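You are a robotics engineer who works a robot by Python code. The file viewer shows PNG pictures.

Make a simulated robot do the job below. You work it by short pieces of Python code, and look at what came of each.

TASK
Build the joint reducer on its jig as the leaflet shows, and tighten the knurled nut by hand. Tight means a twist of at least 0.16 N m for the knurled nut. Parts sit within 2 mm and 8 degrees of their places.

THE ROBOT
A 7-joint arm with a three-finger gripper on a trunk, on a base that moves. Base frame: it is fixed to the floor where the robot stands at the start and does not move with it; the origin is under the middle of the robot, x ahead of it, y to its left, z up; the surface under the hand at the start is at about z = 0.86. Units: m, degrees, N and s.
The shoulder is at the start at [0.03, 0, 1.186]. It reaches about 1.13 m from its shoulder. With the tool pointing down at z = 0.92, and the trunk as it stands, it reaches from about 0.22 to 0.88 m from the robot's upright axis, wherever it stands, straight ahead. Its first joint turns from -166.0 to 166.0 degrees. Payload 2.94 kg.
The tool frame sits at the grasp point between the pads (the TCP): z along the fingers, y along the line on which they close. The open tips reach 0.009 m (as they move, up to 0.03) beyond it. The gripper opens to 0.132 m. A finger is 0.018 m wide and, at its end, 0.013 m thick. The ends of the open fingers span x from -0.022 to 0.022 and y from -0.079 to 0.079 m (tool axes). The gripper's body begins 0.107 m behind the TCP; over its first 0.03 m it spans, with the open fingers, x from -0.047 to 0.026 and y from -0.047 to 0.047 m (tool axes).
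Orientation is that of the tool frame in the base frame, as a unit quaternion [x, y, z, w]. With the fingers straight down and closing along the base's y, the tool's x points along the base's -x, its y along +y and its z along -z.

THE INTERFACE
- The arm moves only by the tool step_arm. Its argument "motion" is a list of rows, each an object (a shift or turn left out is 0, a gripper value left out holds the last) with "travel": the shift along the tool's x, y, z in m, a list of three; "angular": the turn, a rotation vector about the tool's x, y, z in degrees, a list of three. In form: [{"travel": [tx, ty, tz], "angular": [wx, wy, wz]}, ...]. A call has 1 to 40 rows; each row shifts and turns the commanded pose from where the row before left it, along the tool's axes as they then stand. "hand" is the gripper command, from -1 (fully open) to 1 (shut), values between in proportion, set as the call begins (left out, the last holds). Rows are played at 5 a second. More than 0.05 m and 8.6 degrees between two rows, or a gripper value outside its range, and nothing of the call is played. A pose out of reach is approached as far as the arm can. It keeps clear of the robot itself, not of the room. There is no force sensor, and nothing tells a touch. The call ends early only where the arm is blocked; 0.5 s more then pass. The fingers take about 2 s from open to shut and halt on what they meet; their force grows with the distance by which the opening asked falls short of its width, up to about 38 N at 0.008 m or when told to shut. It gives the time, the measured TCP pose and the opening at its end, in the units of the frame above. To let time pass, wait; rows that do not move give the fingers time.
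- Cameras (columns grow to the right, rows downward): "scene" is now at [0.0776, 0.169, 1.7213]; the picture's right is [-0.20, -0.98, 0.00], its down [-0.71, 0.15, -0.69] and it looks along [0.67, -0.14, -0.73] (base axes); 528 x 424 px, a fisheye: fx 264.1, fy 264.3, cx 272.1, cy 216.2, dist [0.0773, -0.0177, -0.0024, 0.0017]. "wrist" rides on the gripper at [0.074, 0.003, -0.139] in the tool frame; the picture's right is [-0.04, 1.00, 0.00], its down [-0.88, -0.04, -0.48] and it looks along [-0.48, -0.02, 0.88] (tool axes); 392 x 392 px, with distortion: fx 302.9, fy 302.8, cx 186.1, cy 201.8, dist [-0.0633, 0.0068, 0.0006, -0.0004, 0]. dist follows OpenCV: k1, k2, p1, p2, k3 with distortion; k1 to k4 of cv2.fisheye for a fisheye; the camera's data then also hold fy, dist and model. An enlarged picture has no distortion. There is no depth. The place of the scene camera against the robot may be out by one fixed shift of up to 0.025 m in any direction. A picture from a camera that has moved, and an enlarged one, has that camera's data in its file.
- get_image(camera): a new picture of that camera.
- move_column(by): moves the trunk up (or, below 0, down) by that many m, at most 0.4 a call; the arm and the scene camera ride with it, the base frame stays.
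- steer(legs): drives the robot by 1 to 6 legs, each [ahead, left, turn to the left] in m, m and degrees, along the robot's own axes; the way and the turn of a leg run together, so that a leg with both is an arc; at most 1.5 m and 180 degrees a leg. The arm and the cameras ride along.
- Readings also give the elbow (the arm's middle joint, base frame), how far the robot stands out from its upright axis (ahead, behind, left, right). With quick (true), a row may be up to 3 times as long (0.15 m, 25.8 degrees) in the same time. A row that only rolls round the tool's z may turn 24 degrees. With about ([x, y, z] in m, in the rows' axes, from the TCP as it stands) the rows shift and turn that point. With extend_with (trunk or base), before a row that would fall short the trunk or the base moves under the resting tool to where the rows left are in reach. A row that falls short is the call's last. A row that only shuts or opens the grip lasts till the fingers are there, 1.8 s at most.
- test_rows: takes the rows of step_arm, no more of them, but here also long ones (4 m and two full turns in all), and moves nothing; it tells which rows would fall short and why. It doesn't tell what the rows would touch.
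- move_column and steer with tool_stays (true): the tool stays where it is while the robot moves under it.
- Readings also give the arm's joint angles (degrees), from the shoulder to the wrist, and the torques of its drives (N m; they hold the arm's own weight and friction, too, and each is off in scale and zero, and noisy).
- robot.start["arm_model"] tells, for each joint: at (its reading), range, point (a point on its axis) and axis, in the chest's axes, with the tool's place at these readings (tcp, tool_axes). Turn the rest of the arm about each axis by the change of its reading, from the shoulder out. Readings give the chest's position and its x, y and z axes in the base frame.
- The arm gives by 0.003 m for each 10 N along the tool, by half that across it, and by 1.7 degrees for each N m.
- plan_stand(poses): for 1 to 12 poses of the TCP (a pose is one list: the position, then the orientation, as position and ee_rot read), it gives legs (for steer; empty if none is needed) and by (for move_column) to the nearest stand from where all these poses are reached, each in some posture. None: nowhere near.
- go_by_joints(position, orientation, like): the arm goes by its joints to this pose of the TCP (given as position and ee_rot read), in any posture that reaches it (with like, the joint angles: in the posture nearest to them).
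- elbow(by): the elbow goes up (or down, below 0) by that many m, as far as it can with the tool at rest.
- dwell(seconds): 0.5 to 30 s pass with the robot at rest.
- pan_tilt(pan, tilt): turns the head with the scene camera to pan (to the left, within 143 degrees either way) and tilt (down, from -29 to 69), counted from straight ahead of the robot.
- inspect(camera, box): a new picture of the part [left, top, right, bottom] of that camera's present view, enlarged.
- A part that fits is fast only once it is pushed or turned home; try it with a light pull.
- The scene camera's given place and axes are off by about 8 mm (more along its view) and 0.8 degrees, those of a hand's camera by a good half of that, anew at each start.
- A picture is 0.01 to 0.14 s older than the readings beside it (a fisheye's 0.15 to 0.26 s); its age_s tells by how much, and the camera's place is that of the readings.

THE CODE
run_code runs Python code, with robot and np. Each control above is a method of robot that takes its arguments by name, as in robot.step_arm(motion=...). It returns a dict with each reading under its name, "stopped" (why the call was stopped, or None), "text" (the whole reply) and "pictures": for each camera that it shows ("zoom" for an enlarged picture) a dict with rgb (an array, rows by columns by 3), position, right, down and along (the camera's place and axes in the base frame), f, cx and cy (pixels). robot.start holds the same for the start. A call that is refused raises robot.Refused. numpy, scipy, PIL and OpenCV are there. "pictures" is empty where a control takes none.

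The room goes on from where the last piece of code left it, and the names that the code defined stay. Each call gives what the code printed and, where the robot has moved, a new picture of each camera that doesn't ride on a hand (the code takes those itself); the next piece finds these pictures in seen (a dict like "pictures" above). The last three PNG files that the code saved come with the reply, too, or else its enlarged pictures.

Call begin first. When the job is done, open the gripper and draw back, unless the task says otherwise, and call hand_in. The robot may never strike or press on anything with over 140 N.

Request:
begin()

```text
The code runs in /workdir/runs/start0.
time: 0.0
position: [0.4594, -0.1485, 1.1709]
ee_rot: [0.0, 1.0, -0.001, -0.001]
grip_width: 0.1319
joint angles: [19.3, -5.5, 19.6, 106.2, 0.0, 59.5, -19.3]
joint torques: [-0.24, -16.19, -17.86, -13.14, 0.0, 0.27, 0.17]
elbow: [0.0972, -0.0242, 1.6115]
trunk travel left (down, up): [-0.25, 0.29]
robot x, y, heading: [0.0024, 0.0017, 0.0]
stands out: [0.519, 0.27, 0.274, 0.27]
chest position: [0.0033, 0.0008, 1.1847]
chest axes: [[1.0, 0.0, -0.003], [0.0, 1.0, -0.0001], [0.003, 0.0001, 1.0]]
head pan, tilt: [-11.7, 46.4]
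at 0 s; pictures: scene
```

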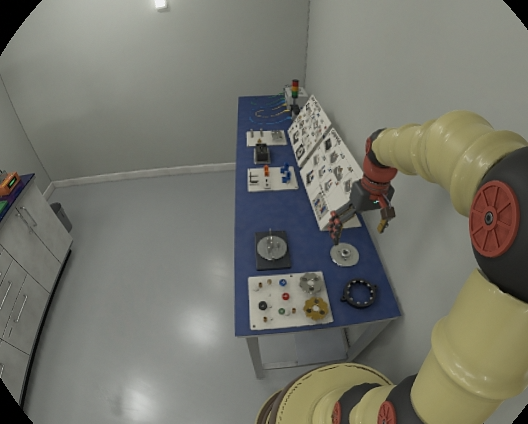

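```python
from PIL import Image
import json
print({k:v for k,v in robot.start.items() if k not in('pictures','text')})
def save(p,name,scale=1):
    im=Image.fromarray(p['rgb'].astype('uint8'))
    if scale!=1: im=im.resize((int(im.width*scale),int(im.height*scale)),Image.LANCZOS)
    im.save(name)
r=robot.inspect(camera='scene',box=[235,215,405,345]); p=r['pictures']['zoom']; print(p['rgb'].shape,{k:v for k,v in p.items() if k!='rgb'}); save(p,'a.png')
r=robot.inspect(camera='scene',box=[280,90,380,240]); save(r['pictures']['zoom'],'b.png')
r=robot.get_image(camera='wrist'); save(r['pictures']['wrist'],'c.png',2); print({k:v for k,v in r['pictures']['wrist'].items() if k!='rgb'})
```

```text
{'stopped': None, 'time': 0.0, 'position': [0.4594, -0.1485, 1.1709], 'ee_rot': [0.0, 1.0, -0.001, -0.001], 'grip_width': 0.1319, 'joint angles': [19.3, -5.5, 19.6, 106.2, 0.0, 59.5, -19.3], 'joint torques': [-0.24, -16.19, -17.86, -13.14, 0.0, 0.27, 0.17], 'elbow': [0.0972, -0.0242, 1.6115], 'trunk travel left (down, up)': [-0.25, 0.29], 'robot x, y, heading': [0.0024, 0.0017, 0.0], 'stands out': [0.519, 0.27, 0.274, 0.27], 'chest position': [0.0033, 0.0008, 1.1847], 'chest axes': [[1.0, 0.0, -0.003], [0.0, 1.0, -0.0001], [0.003, 0.0001, 1.0]], 'head pan, tilt': [-11.7, 46.4], 'arm_model': {'at': [19.32, -5.5, 19.61, 106.24, 0.04, 59.55, -19.34], 'range': [[-164.0, 164.0], [-84.0, 118.0], [-26.0, 95.0], [2.0, 147.0], [-164.0, 164.0], [-115.0, 115.0], [-172.0, 172.0]], 'point': [[0.0269, -0.0001, -0.1768], [0.0264, -0.0001, 0.0012], [0.0055, 0.007, 0.2237], [0.0943, -0.0244, 0.4307], [0.2218, -0.069, 0.4002], [0.4508, -0.1492, 0.2591], [0.4512, -0.1492, 0.1891]], 'axis': [[0.003, 0.0001, -1.0], [0.3309, 0.9437, 0.0011], [0.3309, 0.9437, 0.0011], [0.3309, 0.9437, 0.0011], [0.8159, -0.2855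, -0.5027], [0.3312, 0.9436, 0.0017], [0.005, 0.0, -1.0]], 'slides': [False, False, False, False, False, False, False], 'tcp': [0.4522, -0.1492, -0.0089], 'tool_axes': [[-1.0, 0.0, -0.005], [0.0, 1.0, 0.0], [0.005, 0.0, -1.0]]}}
(528, 528, 3) {'position': array([0.0776, 0.169 , 1.7213]), 'right': array([-2.027e-01, -9.793e-01,  7.000e-04]), 'down': array([-0.7118,  0.1468, -0.6868]), 'along': array([ 0.6725, -0.1397, -0.7268]), 'f': 723.2, 'cx': 108.7, 'cy': 62.5, 'age_s': 0.224}
{'position': array([ 0.3847, -0.1458,  1.3114]), 'right': array([4.410e-02, 9.991e-01, 9.000e-04]), 'down': array([ 0.8785, -0.0393,  0.4761]), 'along': array([ 0.4757, -0.0202, -0.8794]), 'f': 302.9, 'cx': 186.1, 'cy': 201.8, 'fy': 302.8, 'dist': array([-0.0633,  0.0068,  0.0006, -0.0004,  0.    ]), 'model': 'radial', 'age_s': 0.042}
at 0 s; pictures: a.png, b.png, c.png
```

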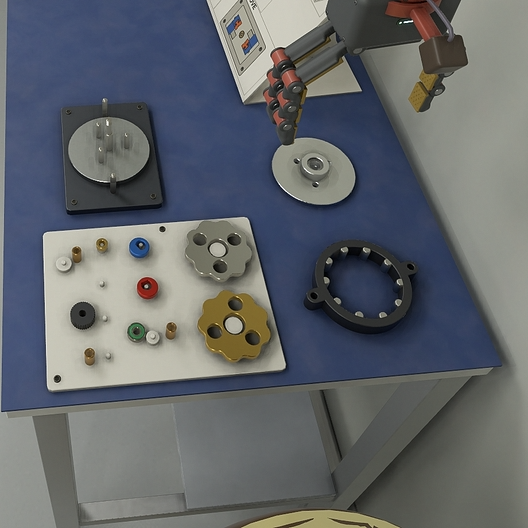

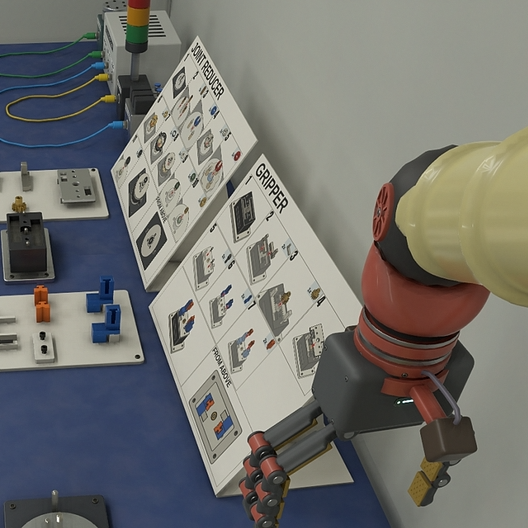

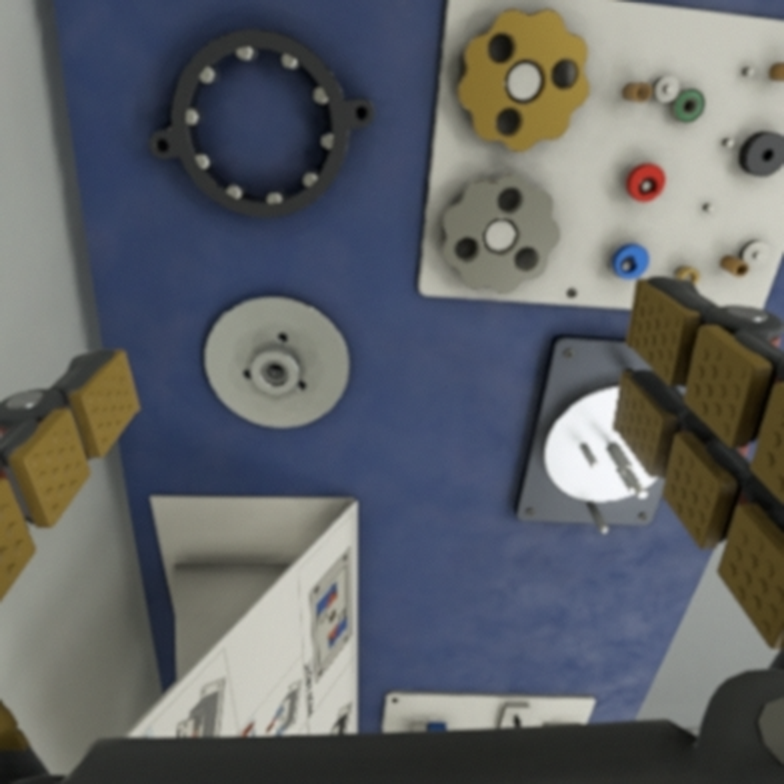

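```python
import cv2
from scipy.spatial.transform import Rotation as Rot
def ray(p,u,v):
    f=p['f']; fy=p.get('fy',f)
    K=np.array([[f,0,p['cx']],[0,fy,p['cy']],[0,0,1.]])
    pt=np.array([[[u,v]]],float)
    if 'dist' in p and p.get('dist') is not None:
        if 'fish' in str(p.get('model')): xy=cv2.fisheye.undistortPoints(pt,K,np.array(p['dist'],float))[0,0]
        else: xy=cv2.undistortPoints(pt,K,np.array(p['dist'],float))[0,0]
    else: xy=np.array([(u-p['cx'])/f,(v-p['cy'])/fy])
    d=np.array(p['right'])*xy[0]+np.array(p['down'])*xy[1]+np.array(p['along'])
    return np.array(p['position'],float),d/np.linalg.norm(d)
def onz(p,u,v,z):
    o,d=ray(p,u,v); return o+d*(z-o[2])/d[2]
def proj(p,X):
    X=np.atleast_2d(np.array(X,float))-np.array(p['position'])
    c=np.stack([X@np.array(p['right']),X@np.array(p['down']),X@np.array(p['along'])],1)
    f=p['f']; fy=p.get('fy',f)
    K=np.array([[f,0,p['cx']],[0,fy,p['cy']],[0,0,1.]])
    if 'dist' in p and p.get('dist') is not None:
        if 'fish' in str(p.get('model')): return cv2.fisheye.projectPoints(c[None],np.zeros(3),np.zeros(3),K,np.array(p['dist'],float))[0][0]
        return cv2.projectPoints(c,np.zeros(3),np.zeros(3),K,np.array(p['dist'],float))[0][:,0]
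    return np.stack([f*c[:,0]/c[:,2]+p['cx'],fy*c[:,1]/c[:,2]+p['cy']],1)
S=robot.start['pictures']['scene']; print({k:v for k,v in S.items() if k!='rgb'})
for n,(u,v) in dict(t_nl=(235,334),t_nr=(402,316),t_fl=(238,97),jig=(272,248),tray=(289,300),ring=(360,294),cover=(344,254),leafG0=(320,231),leafG1=(299,170),leafJ1=(288,132),cab=(72,240)).items():
    print(n,onz(S,u,v,0.86 if n!='cab' else 0).round(3))
r=robot.inspect(camera='scene',box=[282,90,342,172]); save(r['pictures']['zoom'],'b.png',2)
```

```text
{'position': array([0.0776, 0.169 , 1.7213]), 'right': array([-2.027e-01, -9.793e-01,  7.000e-04]), 'down': array([-0.7118,  0.1468, -0.6868]), 'along': array([ 0.6725, -0.1397, -0.7268]), 'f': 264.1, 'cx': 272.1, 'cy': 216.2, 'fy': 264.3, 'dist': array([ 0.0773, -0.0177, -0.0024,  0.0017]), 'model': 'fisheye', 'age_s': 0.224}
t_nl [0.378 0.231 0.86 ]
t_nr [ 0.3   -0.352  0.86 ]
t_fl [2.329 0.005 0.86 ]
jig [0.702 0.04  0.86 ]
tray [0.465 0.027 0.86 ]
ring [ 0.426 -0.232  0.86 ]
cover [ 0.61  -0.239  0.86 ]
leafG0 [ 0.747 -0.181  0.86 ]
leafG1 [ 1.184 -0.21   0.86 ]
leafJ1 [ 1.61  -0.257  0.86 ]
cab [1.751 1.796 0.   ]
at 0 s; pictures: b.png
```

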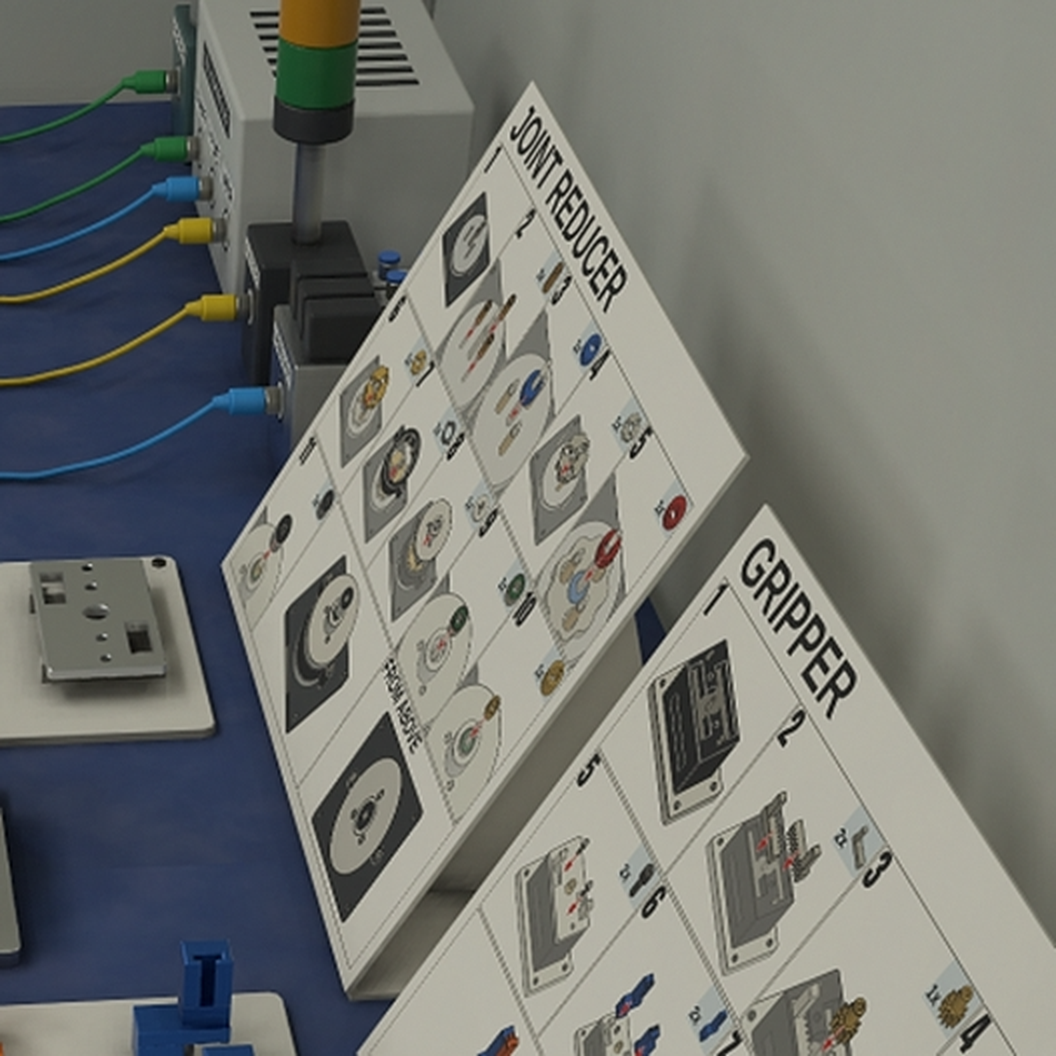

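```python
import time
r=robot.steer(legs=[[0,0.72,0],[1.45,0,0],[0,0,-96]])
print(r['text'])
r=robot.pan_tilt(pan=-5,tilt=42); print(r['text'])
```

```text
time: 18.9
position: [1.2682, 0.3048, 1.1716]
ee_rot: [0.746, 0.666, 0.001, 0.0]
grip_width: 0.1319
joint angles: [19.4, -5.5, 19.6, 106.2, 0.1, 59.6, -19.4]
joint torques: [-0.61, -16.18, -18.35, -12.77, -0.04, 0.24, 0.17]
elbow: [1.4313, 0.6498, 1.6129]
trunk travel left (down, up): [-0.25, 0.29]
robot x, y, heading: [1.4651, 0.7464, -96.5]
stands out: [0.519, 0.283, 0.273, 0.271]
chest position: [1.4676, 0.7397, 1.1853]
chest axes: [[-0.1129, -0.9936, -0.003], [0.9936, -0.1129, 0.0002], [-0.0005, -0.003, 1.0]]
head pan, tilt: [-11.7, 46.4]
time: 20.0
position: [1.2691, 0.3051, 1.1721]
ee_rot: [0.746, 0.666, 0.001, 0.0]
grip_width: 0.1319
joint angles: [19.3, -5.5, 19.6, 106.2, 0.0, 59.6, -19.3]
joint torques: [-0.12, -16.5, -18.19, -13.09, -0.03, 0.19, 0.14]
elbow: [1.4313, 0.6498, 1.6129]
trunk travel left (down, up): [-0.25, 0.29]
robot x, y, heading: [1.4651, 0.7463, -96.4]
stands out: [0.519, 0.283, 0.272, 0.271]
chest position: [1.4679, 0.7396, 1.1853]
chest axes: [[-0.1118, -0.9937, -0.003], [0.9937, -0.1118, -0.0001], [-0.0003, -0.003, 1.0]]
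head pan, tilt: [-5.0, 42.1]
at 20 s; pictures: scene
```

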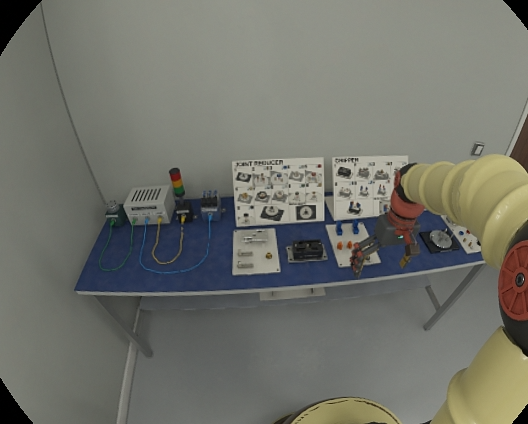

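```python
r=robot.inspect(camera='scene',box=[230,152,328,232]); save(r['pictures']['zoom'],'b.png',2)
S=seen['scene']
for uv in [(236,224),(324,220),(77,291),(482,262)]: print(onz(S,*uv,0.86))
```

```text
[ 1.62750957 -0.27802388  0.86      ]
[ 1.20573112 -0.22096745  0.86      ]
[2.3630123  0.00330106 0.86      ]
[0.51568979 0.22746156 0.86      ]
at 20 s; pictures: b.png
```

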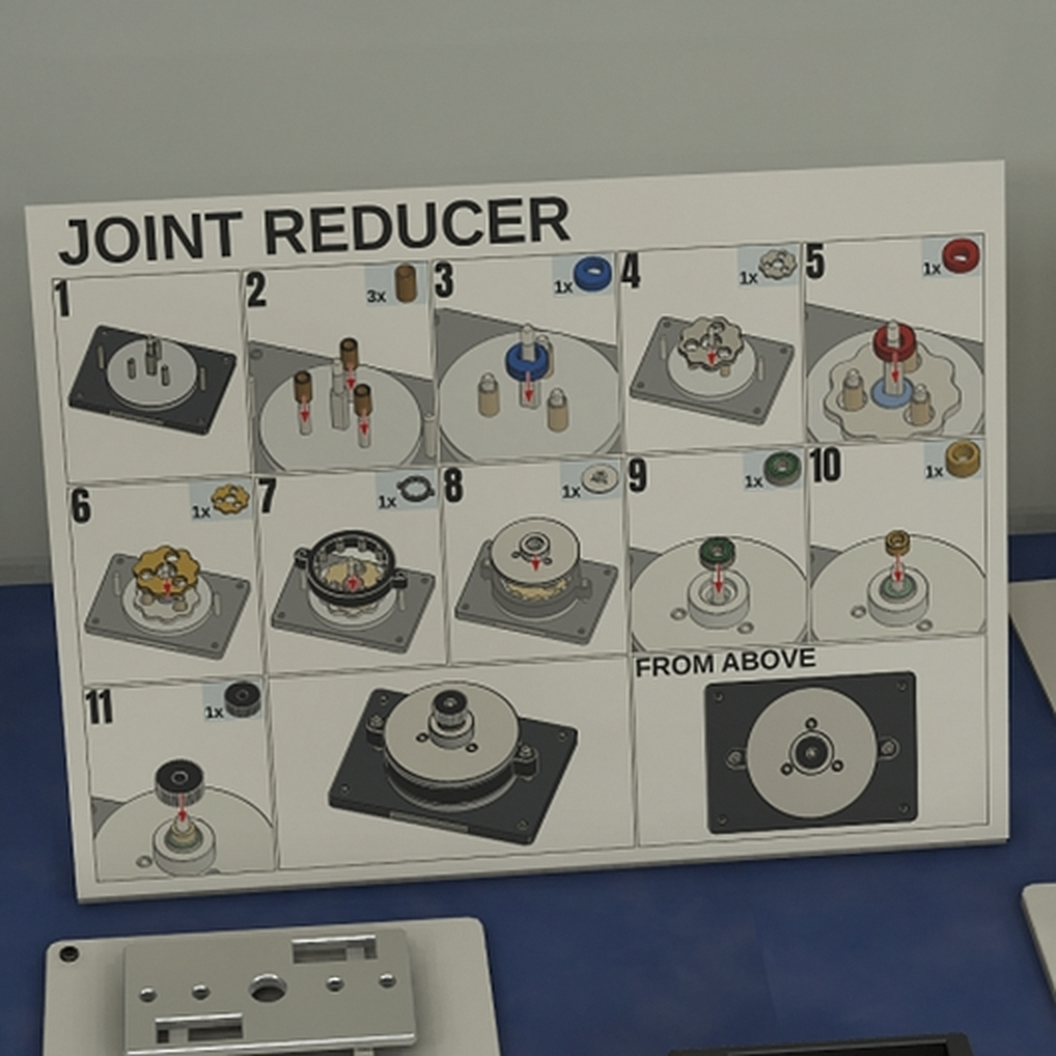

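```python
ST={}
def upd(r):
    if 'position' in r:
        ST['p']=np.array(r['position']); ST['R']=Rot.from_quat(r['ee_rot']); ST['w']=r['grip_width']; ST['r']=r
    return r
upd(robot.dwell(seconds=0.5))
def rows_to(p0,R0,p1,R1,step=0.04,astep=8.0):
    dp=np.array(p1)-p0; rv=(R0.inv()*R1).as_rotvec()
    n=int(max(1,np.ceil(np.linalg.norm(dp)/step),np.ceil(np.degrees(np.linalg.norm(rv))/astep)))
    rows=[]
    for i in range(n):
        Ri=R0*Rot.from_rotvec(rv*i/n)
        rows.append({'travel':[float(x) for x in Ri.inv().apply(dp/n)],'angular':[float(x) for x in np.degrees(rv/n)]})
    return rows
def Rdown(yaw,pitch=0,roll=0):
    # yaw 0: tool x -> -x base, tool y -> +y ; pitch>0 swings the fingers away from the camera side
    return Rot.from_euler('z',yaw,degrees=True)*Rot.from_quat([0,1,0,0])*Rot.from_euler('y',-pitch,degrees=True)*Rot.from_euler('x',roll,degrees=True)
R1=Rdown(-96.5,25); print(R1.as_matrix().round(2))
cam_off=np.array([0.074,0.003,-0.139]); cam_al=np.array([-0.48,-0.02,0.88])
tgt=np.array([1.41,-0.33,0.98]); p1=tgt-0.45*R1.apply(cam_al)-R1.apply(cam_off); print(p1)
rows=rows_to(ST['p'],ST['R'],p1,R1); print(robot.test_rows(motion=rows)['text'])
```

```text
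[[ 0.1   0.99 -0.05]
 [ 0.9  -0.11 -0.42]
 [-0.42  0.   -0.91]]
[ 1.44282553 -0.09489607  1.15290931]
every row is in reach
at 20 s; pictures: scene
```

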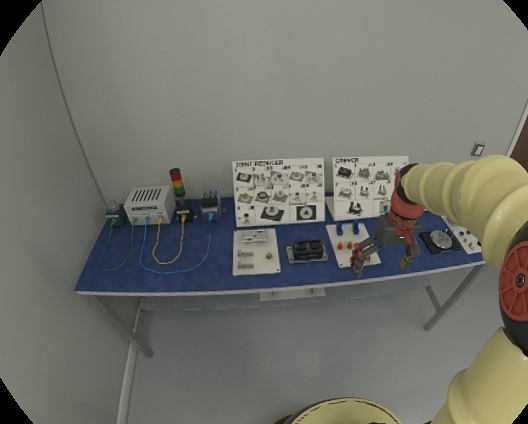

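```python
r=upd(robot.step_arm(motion=rows)); print(r['text'])
r=robot.get_image(camera='wrist'); W=r['pictures']['wrist']; save(W,'c.png',2)
```

```text
time: 23.3
position: [1.4436, -0.092, 1.1556]
ee_rot: [0.727, 0.651, -0.162, 0.145]
grip_width: 0.1319
joint angles: [-5.6, 27.6, 15.6, 68.9, -3.4, 42.6, 7.4]
joint torques: [-0.95, -30.57, -24.86, -15.22, 0.04, -0.94, 0.15]
elbow: [1.4621, 0.4266, 1.5198]
joints allow a turn about the tool's z of: [160.0, -180.0]
trunk travel left (down, up): [-0.25, 0.29]
robot x, y, heading: [1.4651, 0.7463, -96.4]
stands out: [0.857, 0.283, 0.275, 0.271]
chest position: [1.4703, 0.7387, 1.1844]
chest axes: [[-0.1118, -0.9937, -0.0053], [0.9937, -0.1118, -0.0012], [0.0006, -0.0054, 1.0]]
head pan, tilt: [-5.0, 42.1]
at 23 s; pictures: scene, c.png
```

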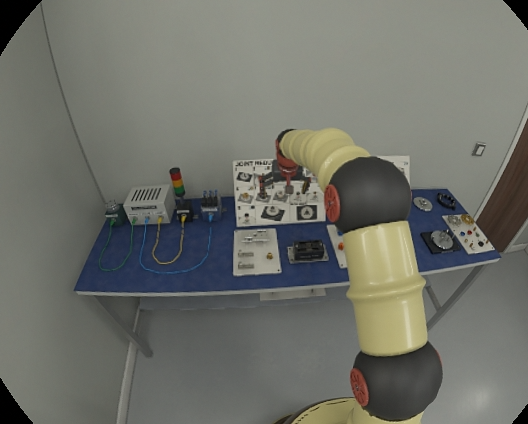

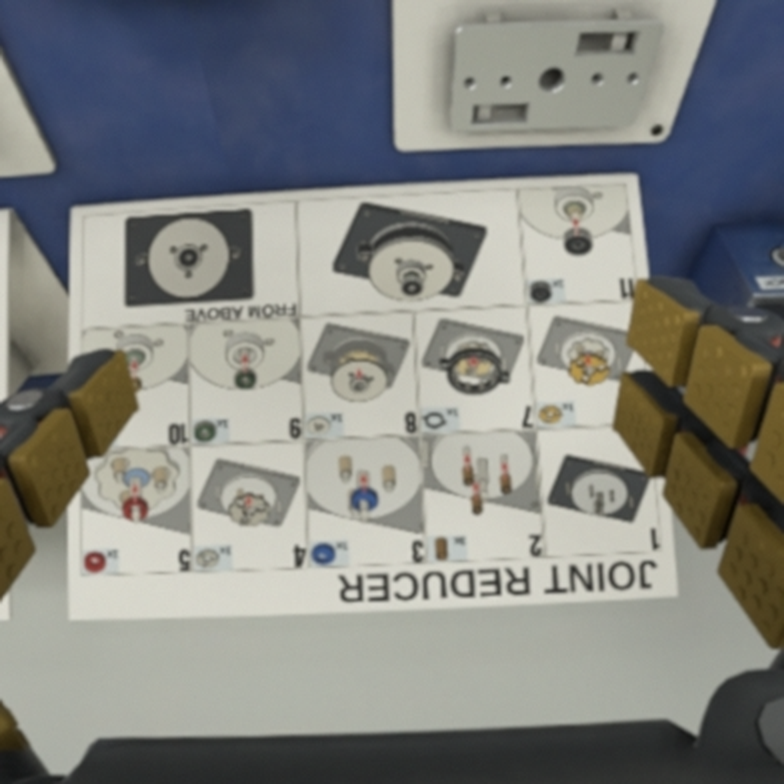

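```python
def zoom(cam,box):
    return robot.inspect(camera=cam,box=[int(round(b)) for b in box])['pictures']['zoom']
def mosaic(ps,name,cols=2,rot=False,size=None):
    ims=[Image.fromarray((p['rgb'] if isinstance(p,dict) else p).astype('uint8')) for p in ps]
    if rot: ims=[i.rotate(180) for i in ims]
    if size: ims=[i.resize((size,int(size*i.height/i.width)),Image.LANCZOS) for i in ims]
    w=max(i.width for i in ims);h=max(i.height for i in ims)
    M=Image.new('RGB',(w*cols,h*((len(ims)+cols-1)//cols)))
    for k,i in enumerate(ims): M.paste(i,((k%cols)*w,(k//cols)*h))
    M.save(name)
cs=[(300,245),(242,248),(182,250),(125,253),(68,255),(295,182),(238,185),(181,187),(123,190),(68,192),(290,122),(205,127),(95,132)]
ps=[zoom('wrist',[u-33,v-33,u+33,v+33]) for u,v in cs[:11]]+[zoom('wrist',[u-42,v-42,u+42,v+42]) for u,v in cs[11:]]
print(ps[0]['rgb'].shape)
mosaic(ps[:4],'a.png',2,True,600);mosaic(ps[4:8],'b.png',2,True,600);mosaic(ps[8:],'c.png',3,True,520)
```

```text
(392, 392, 3)
at 23 s; pictures: a.png, b.png, c.png
```

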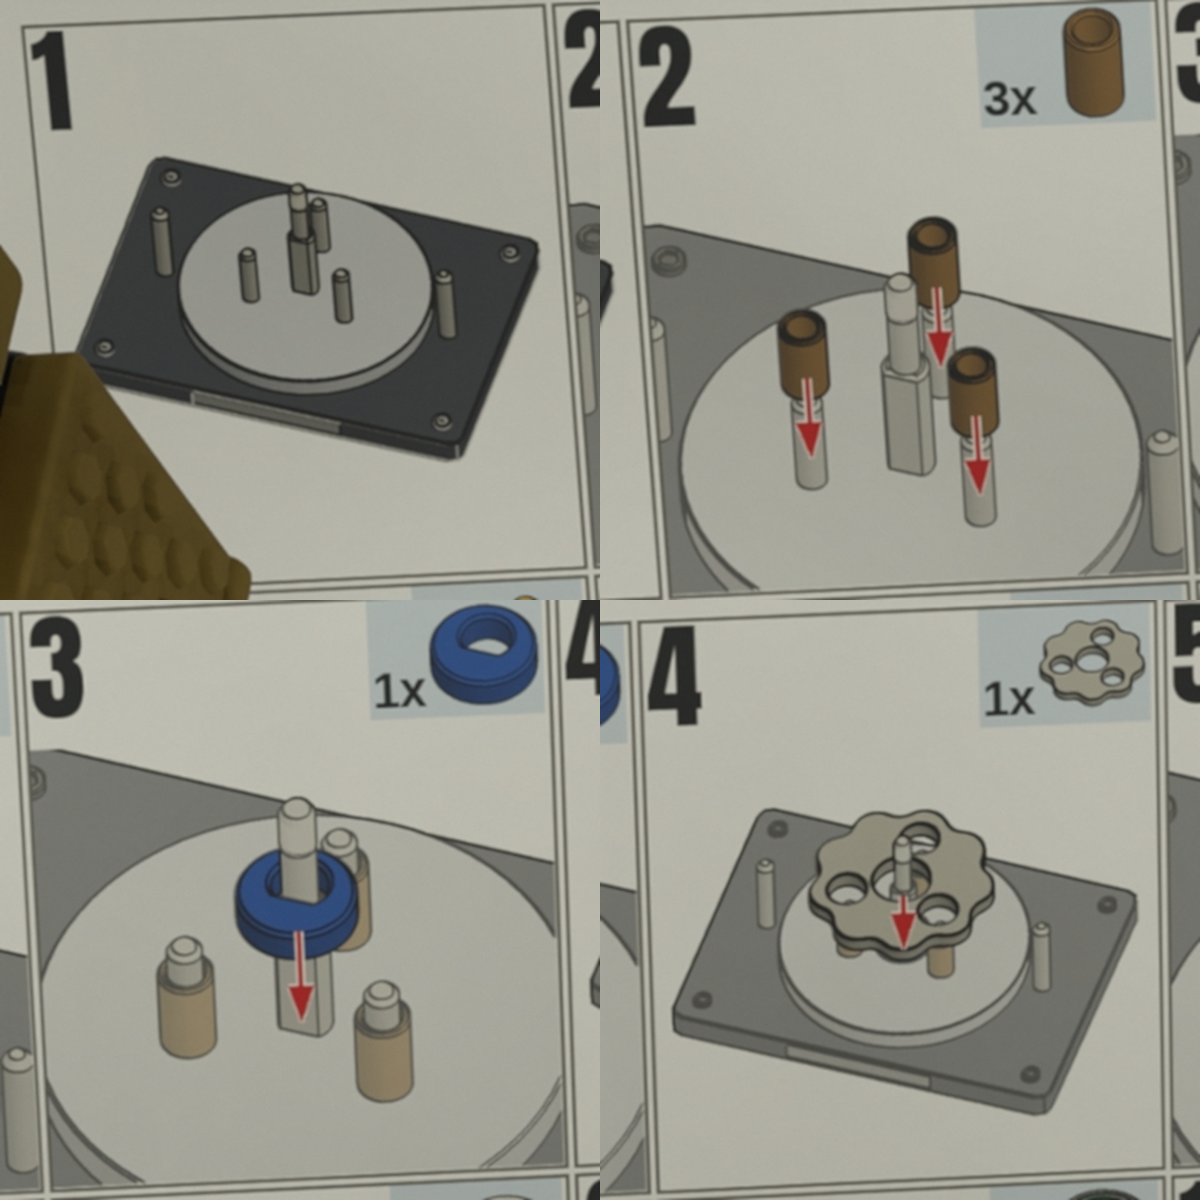

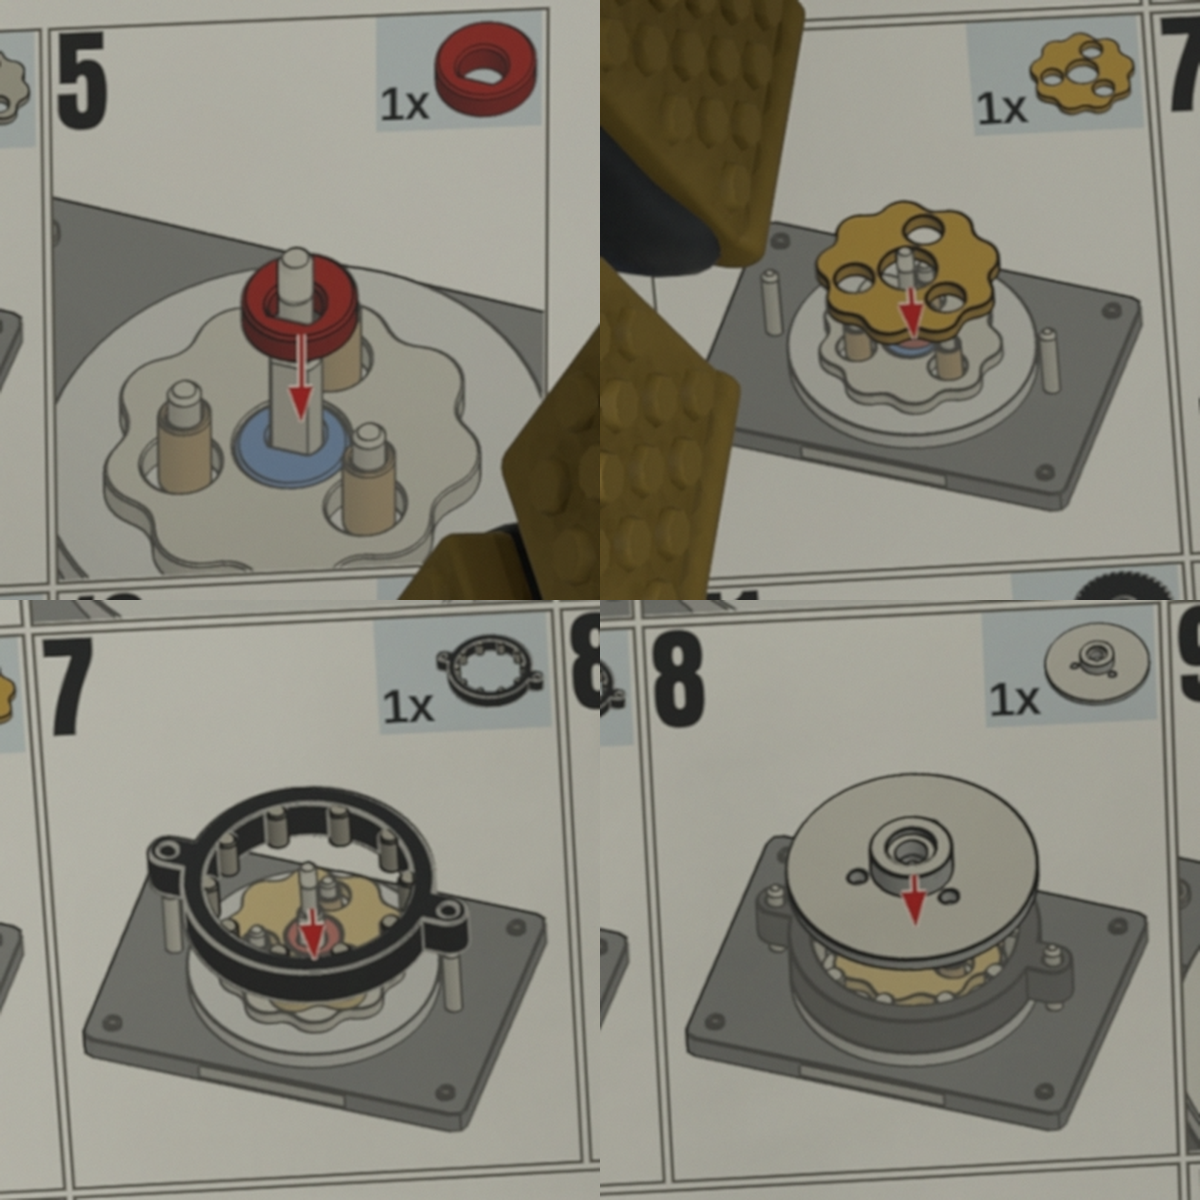

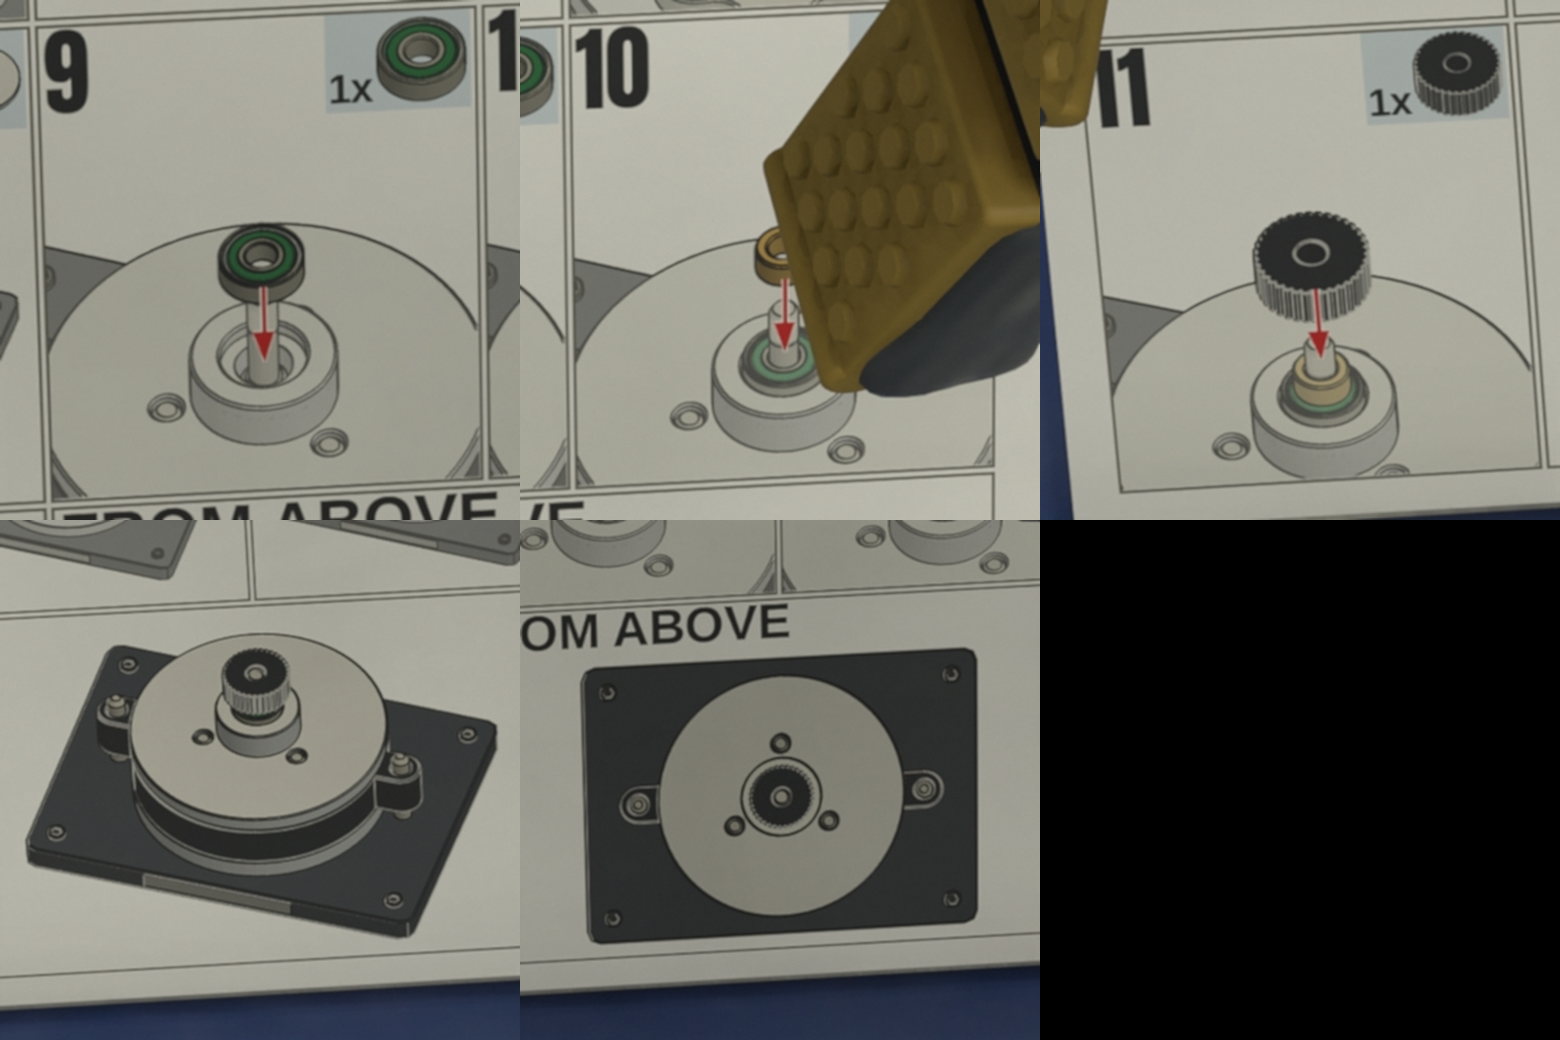

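```python
LEAF=ps
rows=rows_to(ST['p'],ST['R'],np.array([1.40,0.27,1.17]),Rdown(-96.5))
r=upd(robot.step_arm(motion=rows)); print(r['text'])
# to world (0.60,0.57)
x,y,h=r['robot x, y, heading']; d=Rot.from_euler('z',-h,degrees=True).apply([0.60-x,0.58-y,0]); print(d)
r=upd(robot.steer(legs=[[0,float(d[1]),0],[float(d[0]),0,0]])); print(r['text'])
r=upd(robot.pan_tilt(pan=-12,tilt=58))
```

```text
time: 26.6
position: [1.3999, 0.2706, 1.1687]
ee_rot: [0.746, 0.666, -0.001, -0.001]
grip_width: 0.1319
joint angles: [2.0, -6.9, 21.4, 106.3, -0.2, 59.0, -1.8]
joint torques: [-0.4, -15.62, -18.61, -13.35, -0.09, 0.31, 0.16]
elbow: [1.4544, 0.6429, 1.6169]
joints allow a turn about the tool's z of: [170.0, -170.0]
trunk travel left (down, up): [-0.25, 0.29]
robot x, y, heading: [1.4651, 0.7464, -96.4]
stands out: [0.529, 0.283, 0.274, 0.271]
chest position: [1.4686, 0.7412, 1.1859]
chest axes: [[-0.1118, -0.9937, -0.0031], [0.9937, -0.1118, -0.0008], [0.0004, -0.0031, 1.0]]
head pan, tilt: [-5.0, 42.1]
[ 0.26179476 -0.8411602   0.        ]
time: 33.5
position: [0.5438, 0.1031, 1.1696]
ee_rot: [0.743, 0.669, -0.002, 0.0]
grip_width: 0.1319
joint angles: [2.0, -7.1, 21.4, 106.4, -0.2, 59.1, -1.8]
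joint torques: [-0.23, -15.09, -18.02, -12.91, 0.07, 0.13, 0.17]
elbow: [0.5957, 0.4785, 1.6157]
trunk travel left (down, up): [-0.25, 0.29]
robot x, y, heading: [0.6078, 0.5733, -96.0]
stands out: [0.526, 0.29, 0.274, 0.27]
chest position: [0.6116, 0.5733, 1.1853]
chest axes: [[-0.1051, -0.9945, -0.002], [0.9945, -0.1051, -0.0009], [0.0006, -0.0021, 1.0]]
head pan, tilt: [-5.0, 42.1]
at 35 s; pictures: scene
```

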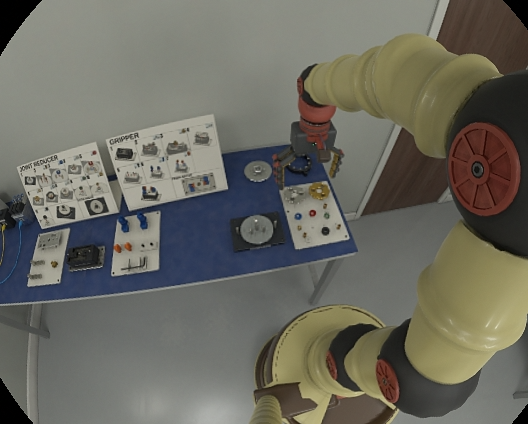

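```python
r=upd(robot.move_column(by=-0.18,tool_stays=True)); print(r['text'])
r=upd(robot.pan_tilt(pan=-18,tilt=50))
S=robot.get_image(camera='scene')['pictures']['scene']; print(S['position'])
def zoomat(cam,X,half,base=None):
    p=base if base is not None else robot.get_image(camera=cam)['pictures'][cam]
    u,v=proj(p,X)[0]; H,Wd=p['rgb'].shape[:2]
    u=min(max(u,half),Wd-half); v=min(max(v,half),H-half)
    return zoom(cam,[u-half,v-half,u+half,v+half])
a=zoomat('scene',[0.70,0.04,0.88],44,S); b=zoomat('scene',[0.465,0.03,0.87],50,S); print(a['f'],b['f'])
save(a,'a.png',2); save(b,'b.png',2)
for X in [(0.426,-0.232,0.87),(0.61,-0.239,0.87),(0.70,0.04,0.87),(0.41,0.1,0.87)]:
    print(robot.test_rows(motion=rows_to(ST['p'],ST['R'],np.array(X),Rdown(-96)))['text'])
```

```text
time: 38.1
position: [0.5428, 0.1013, 1.1676]
ee_rot: [0.743, 0.669, -0.001, -0.002]
grip_width: 0.1319
joint angles: [2.0, -8.3, 13.8, 91.6, -0.2, 82.8, -1.9]
joint torques: [-0.11, -14.86, -17.24, -13.82, 0.09, 0.15, 0.16]
elbow: [0.603, 0.5167, 1.451]
trunk travel left (down, up): [-0.07, 0.47]
robot x, y, heading: [0.6079, 0.5736, -96.0]
stands out: [0.526, 0.29, 0.275, 0.27]
chest position: [0.6101, 0.5721, 1.0089]
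chest axes: [[-0.1051, -0.9945, -0.0029], [0.9945, -0.1051, -0.0008], [0.0005, -0.003, 1.0]]
head pan, tilt: [-12.1, 57.9]
[0.762  0.4894 1.5378]
1510.1 1353.1
every row is in reach
every row is in reach
every row is in reach
every row is in reach
at 39 s; pictures: scene, a.png, b.png
```

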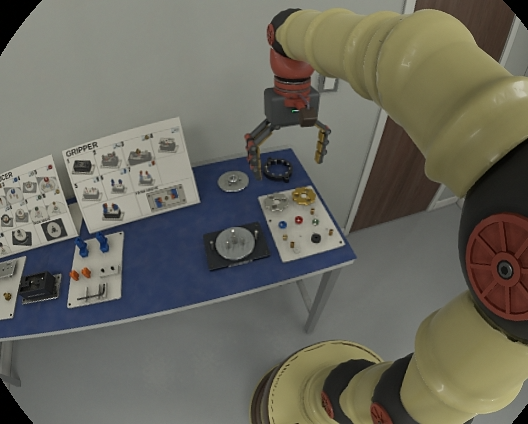

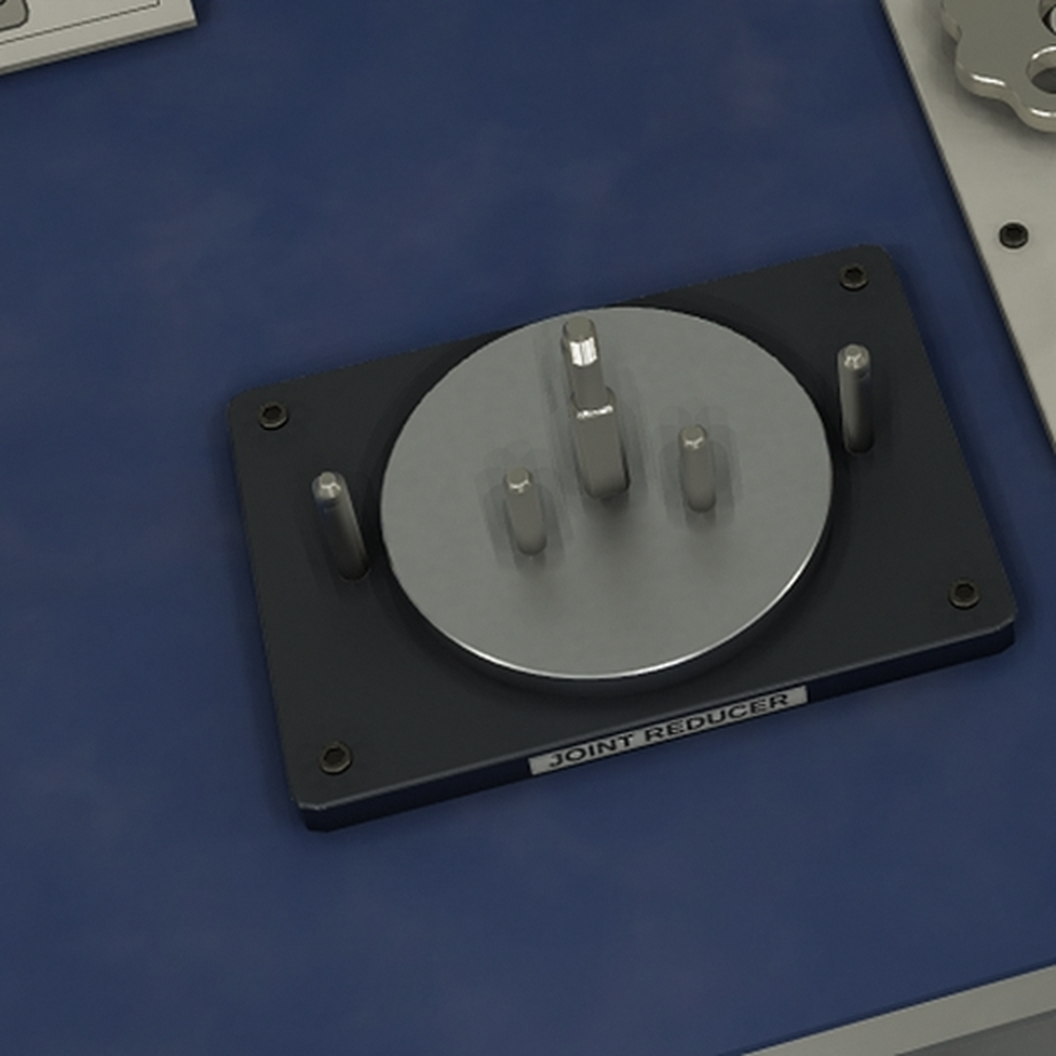

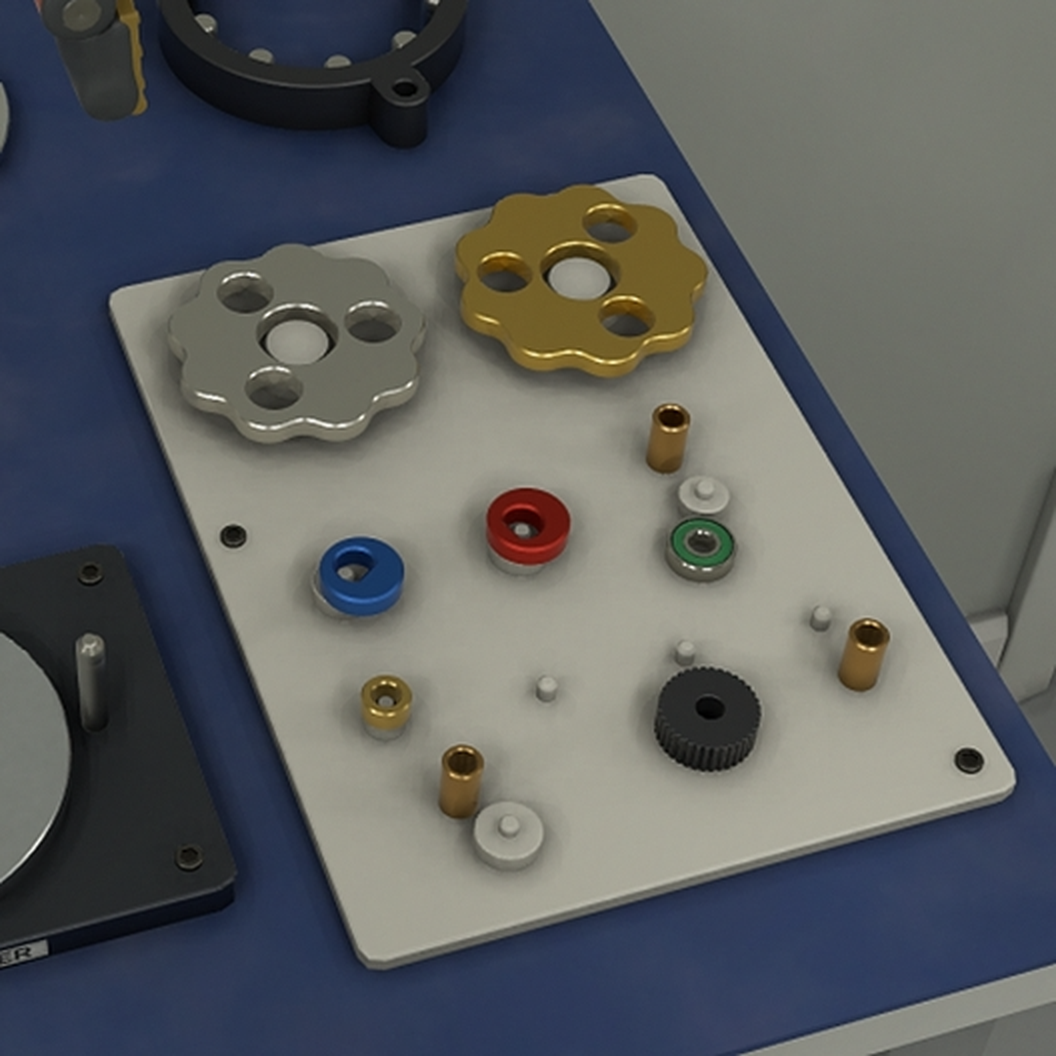

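```python
def err(p,R):
    return (np.array(p)-ST['p'])*1000, np.degrees((R*ST['R'].inv()).as_rotvec())
def step(rows,**k):
    r=upd(robot.step_arm(motion=rows,**k))
    if r['stopped']: print('STOPPED',r['stopped'])
    return r
pt=np.array([0.70,0.03,1.02]); Rt=Rdown(-96)
step(rows_to(ST['p'],ST['R'],pt,Rt)); print(err(pt,Rt))
for i in range(3):
    step([{'travel':[0,0,0]}]); print('zero',err(pt,Rt))
for i in range(4):
    step(rows_to(ST['p'],ST['R'],pt,Rt)); print('corr',err(pt,Rt))
upd(robot.dwell(seconds=1)); print('dwell',err(pt,Rt))
upd(robot.dwell(seconds=1)); print('dwell',err(pt,Rt))
t=time.time(); r=robot.get_image(camera='wrist'); W=r['pictures']['wrist']; print(time.time()-t, r.keys()); save(W,'c.png',2)
print(ST['R'].inv().apply(W['position']-ST['p']),[ST['R'].inv().apply(W[k]) for k in('right','down','along')])
t=time.time(); z=zoom('wrist',[160,160,225,225]); print(time.time()-t,{k:v for k,v in z.items() if k!='rgb'})
```

```text
(array([-2.2,  2.9,  0.6]), array([ 0.23853987, -0.09365064,  0.1618715 ]))
zero (array([-0.4,  1.5, -1.4]), array([ 0.32370778, -0.01696481,  0.16187134]))
zero (array([-0.3,  1.5, -1.4]), array([ 0.32370778, -0.01696481,  0.16187134]))
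zero (array([-0.4,  1.5, -1.4]), array([ 0.32370778, -0.01696481,  0.16187134]))
corr (array([-0.5,  0.4,  1.1]), array([-0.31501452,  0.17869908,  0.07665189]))
corr (array([ 0.6,  0.3, -0.2]), array([-8.48305346e-03, -1.61866303e-01,  1.74534239e-05]))
corr (array([-1.6, -0.1, -1.4]), array([-8.48305346e-03, -1.61866303e-01,  1.74534239e-05]))
corr (array([ 1.3, -0.9,  0. ]), array([-8.48305346e-03, -1.61866303e-01,  1.74534239e-05]))
dwell (array([0.9, 0.4, 1.3]), array([-8.48305346e-03, -1.61866303e-01,  1.74534239e-05]))
dwell (array([0.9, 0.4, 1.3]), array([-8.48305346e-03, -1.61866303e-01,  1.74534239e-05]))
1.1919188499450684 dict_keys(['stopped', 'text', 'taken', 'pictures'])
[ 0.07481303  0.00270538 -0.13781927] [array([-4.46265735e-02,  9.98941597e-01,  1.84501987e-04]), array([-0.87813448, -0.03917151, -0.47676123]), array([-0.47628133, -0.02144923,  0.87903463])]
0.8660857677459717 {'position': array([0.71  , 0.1037, 1.1565]), 'right': array([ 0.9888, -0.1488, -0.003 ]), 'down': array([-0.1294, -0.8693,  0.477 ]), 'along': array([-0.0736, -0.4713, -0.8789]), 'f': 1823.9, 'cx': 157.1, 'cy': 252.1, 'age_s': 0.03}
at 47 s; pictures: scene, c.png
```

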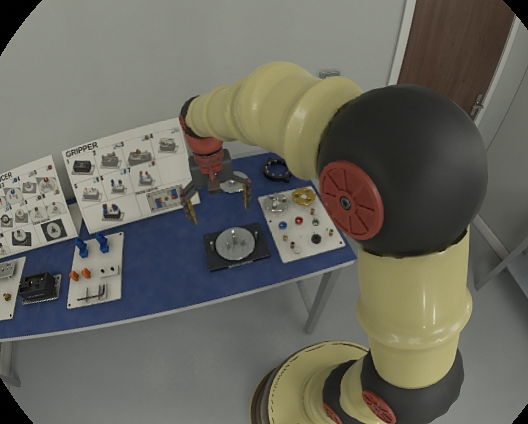

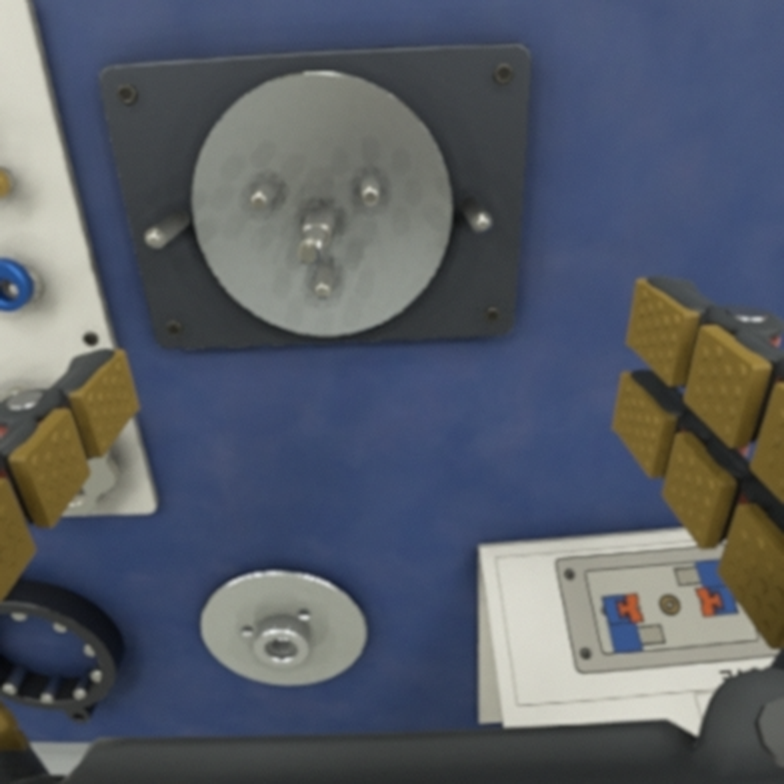

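```python
import pickle
from scipy import ndimage as ndi
from scipy.optimize import least_squares
KW=np.array([[302.9,0,186.1],[0,302.8,201.8],[0,0,1.]]); DW=np.array([-0.0633,0.0068,0.0006,-0.0004,0])
def orth(M):
    U,_,Vt=np.linalg.svd(M); return U@Vt
class View:
    def __init__(s,cam='wrist'):
        s.cam=cam; s.base=robot.get_image(camera=cam)['pictures'][cam]; b=s.base
        s.C=np.array(b['position'],float); s.R=orth(np.stack([b['right'],b['down'],b['along']],1))
        s.C0=s.C.copy(); s.R0=s.R.copy()
        s.tiles=[]; s.tp=ST['p'].copy(); s.tR=ST['R']; s.w=ST['w']; s.cp=CM['p'].copy(); s.cR=CM['R']
    def n(s,X):
        c=(np.atleast_2d(X)-s.C)@s.R; return c[:,:2]/c[:,2:]
    def raw(s,xy):
        xy=np.atleast_2d(xy); X=np.c_[xy,np.ones(len(xy))]@s.R0.T+s.C0; return proj(s.base,X)
    def tile(s,u,v,half):
        H,W=s.base['rgb'].shape[:2]
        u=min(max(u,half),W-half); v=min(max(v,half),H-half)
        z=zoom(s.cam,[u-half,v-half,u+half,v+half]); z['g']=z['rgb'].astype(np.float32); s.tiles.append(z); return z
    def at(s,X,half=33):
        u,v=s.raw(s.n(X))[0]; return s.tile(u,v,half)
    def cover(s,X,half=66,ov=8):
        uv=s.raw(s.n(X)); H,W=s.base['rgb'].shape[:2]; lo=np.maximum(uv.min(0)-4,0); hi=np.minimum(uv.max(0)+4,[W,H])
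        ax=[]
        for k in range(2):
            L=hi[k]-lo[k]; m=int(max(1,np.ceil((L-ov)/(2*half-ov))))
            ax.append([(lo[k]+hi[k])/2] if m==1 else np.linspace(lo[k]+half,hi[k]-half,m))
        for v in ax[1]:
            for u in ax[0]: s.tile(u,v,half)
    def render(s,lo,hi,f):
        w=int((hi[0]-lo[0])*f);h=int((hi[1]-lo[1])*f)
        x,y=np.meshgrid(lo[0]+np.arange(w)/f,lo[1]+np.arange(h)/f); return s.samp(x,y)
    def samp(s,x,y):
        out=np.zeros(x.shape+(3,),np.uint8)
        uv=s.raw(np.c_[x.ravel(),y.ravel()]).astype(np.float32) if x.size<400000 else None
        if uv is not None: out=cv2.remap(s.base['rgb'].astype('uint8'),uv[:,0].reshape(x.shape),uv[:,1].reshape(x.shape),cv2.INTER_CUBIC)
        for t in sorted(s.tiles,key=lambda t:round(t['f']/200)):
            u=(x*t['f']+t['cx']).astype(np.float32); v=(y*t['f']+t['cy']).astype(np.float32); H,W=t['rgb'].shape[:2]
            m=(u>=1)&(v>=1)&(u<=W-2)&(v<=H-2)
            if m.any(): out[m]=cv2.remap(t['rgb'].astype('uint8'),u,v,cv2.INTER_CUBIC)[m]
        return out
    def img(s,X=None,size=1000,pad=0.0):
        if X is None:
            lo=np.min([[-t['cx']/t['f'],-t['cy']/t['f']] for t in s.tiles],0); hi=np.max([[(t['rgb'].shape[1]-t['cx'])/t['f'],(t['rgb'].shape[0]-t['cy'])/t['f']] for t in s.tiles],0)
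        else:
            q=s.n(X); lo=q.min(0)-pad; hi=q.max(0)+pad
        f=size/max(hi-lo); s.lo=lo; s.fv=f
        return s.render(lo,hi,f)
    def px(s,u,v): return s.lo+np.array([u,v])/s.fv
    def onz(s,xy,z):
        d=s.R@np.array([xy[0],xy[1],1.]); return s.C+d*(z-s.C[2])/d[2]
def wr(a,name): Image.fromarray(np.asarray(a).astype('uint8')).save(name)
def boxpts(c,hx,hy,z0,z1): return np.array([[c[0]+a*hx,c[1]+b*hy,z] for a in(-1,1) for b in(-1,1) for z in(z0,z1)])
CM={'p':ST['p'].copy(),'R':ST['R']}
CM['p']=pt.copy(); CM['R']=Rt
def go(p=None,R=None,hand=None,stp=0.04,astep=8.0,extra=0):
    p=CM['p'] if p is None else np.array(p,float); R=CM['R'] if R is None else R
    rows=rows_to(CM['p'],CM['R'],p,R,stp,astep)+[{'travel':[0,0,0]}]*extra
    k={} if hand is None else {'hand':float(hand)}
    while rows:
        r=step(rows[:40],**k); rows=rows[40:]
        if r['stopped']: print(r['text']); CM['p']=ST['p'].copy(); CM['R']=ST['R']; return r
    CM['p']=p.copy(); CM['R']=R; return r
V0=View(); print(onz(V0.base,160,103,0.88))
V0.cover(boxpts([0.72,0.04],0.085,0.065,0.87,0.88)); print(len(V0.tiles))
wr(V0.img(size=1300),'a.png'); print(V0.lo,V0.fv)
```

```text
[0.6787979  0.05763206 0.88      ]
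4
[-0.31628392 -0.63292027] 1763.573528861572
at 47 s; pictures: a.png
```

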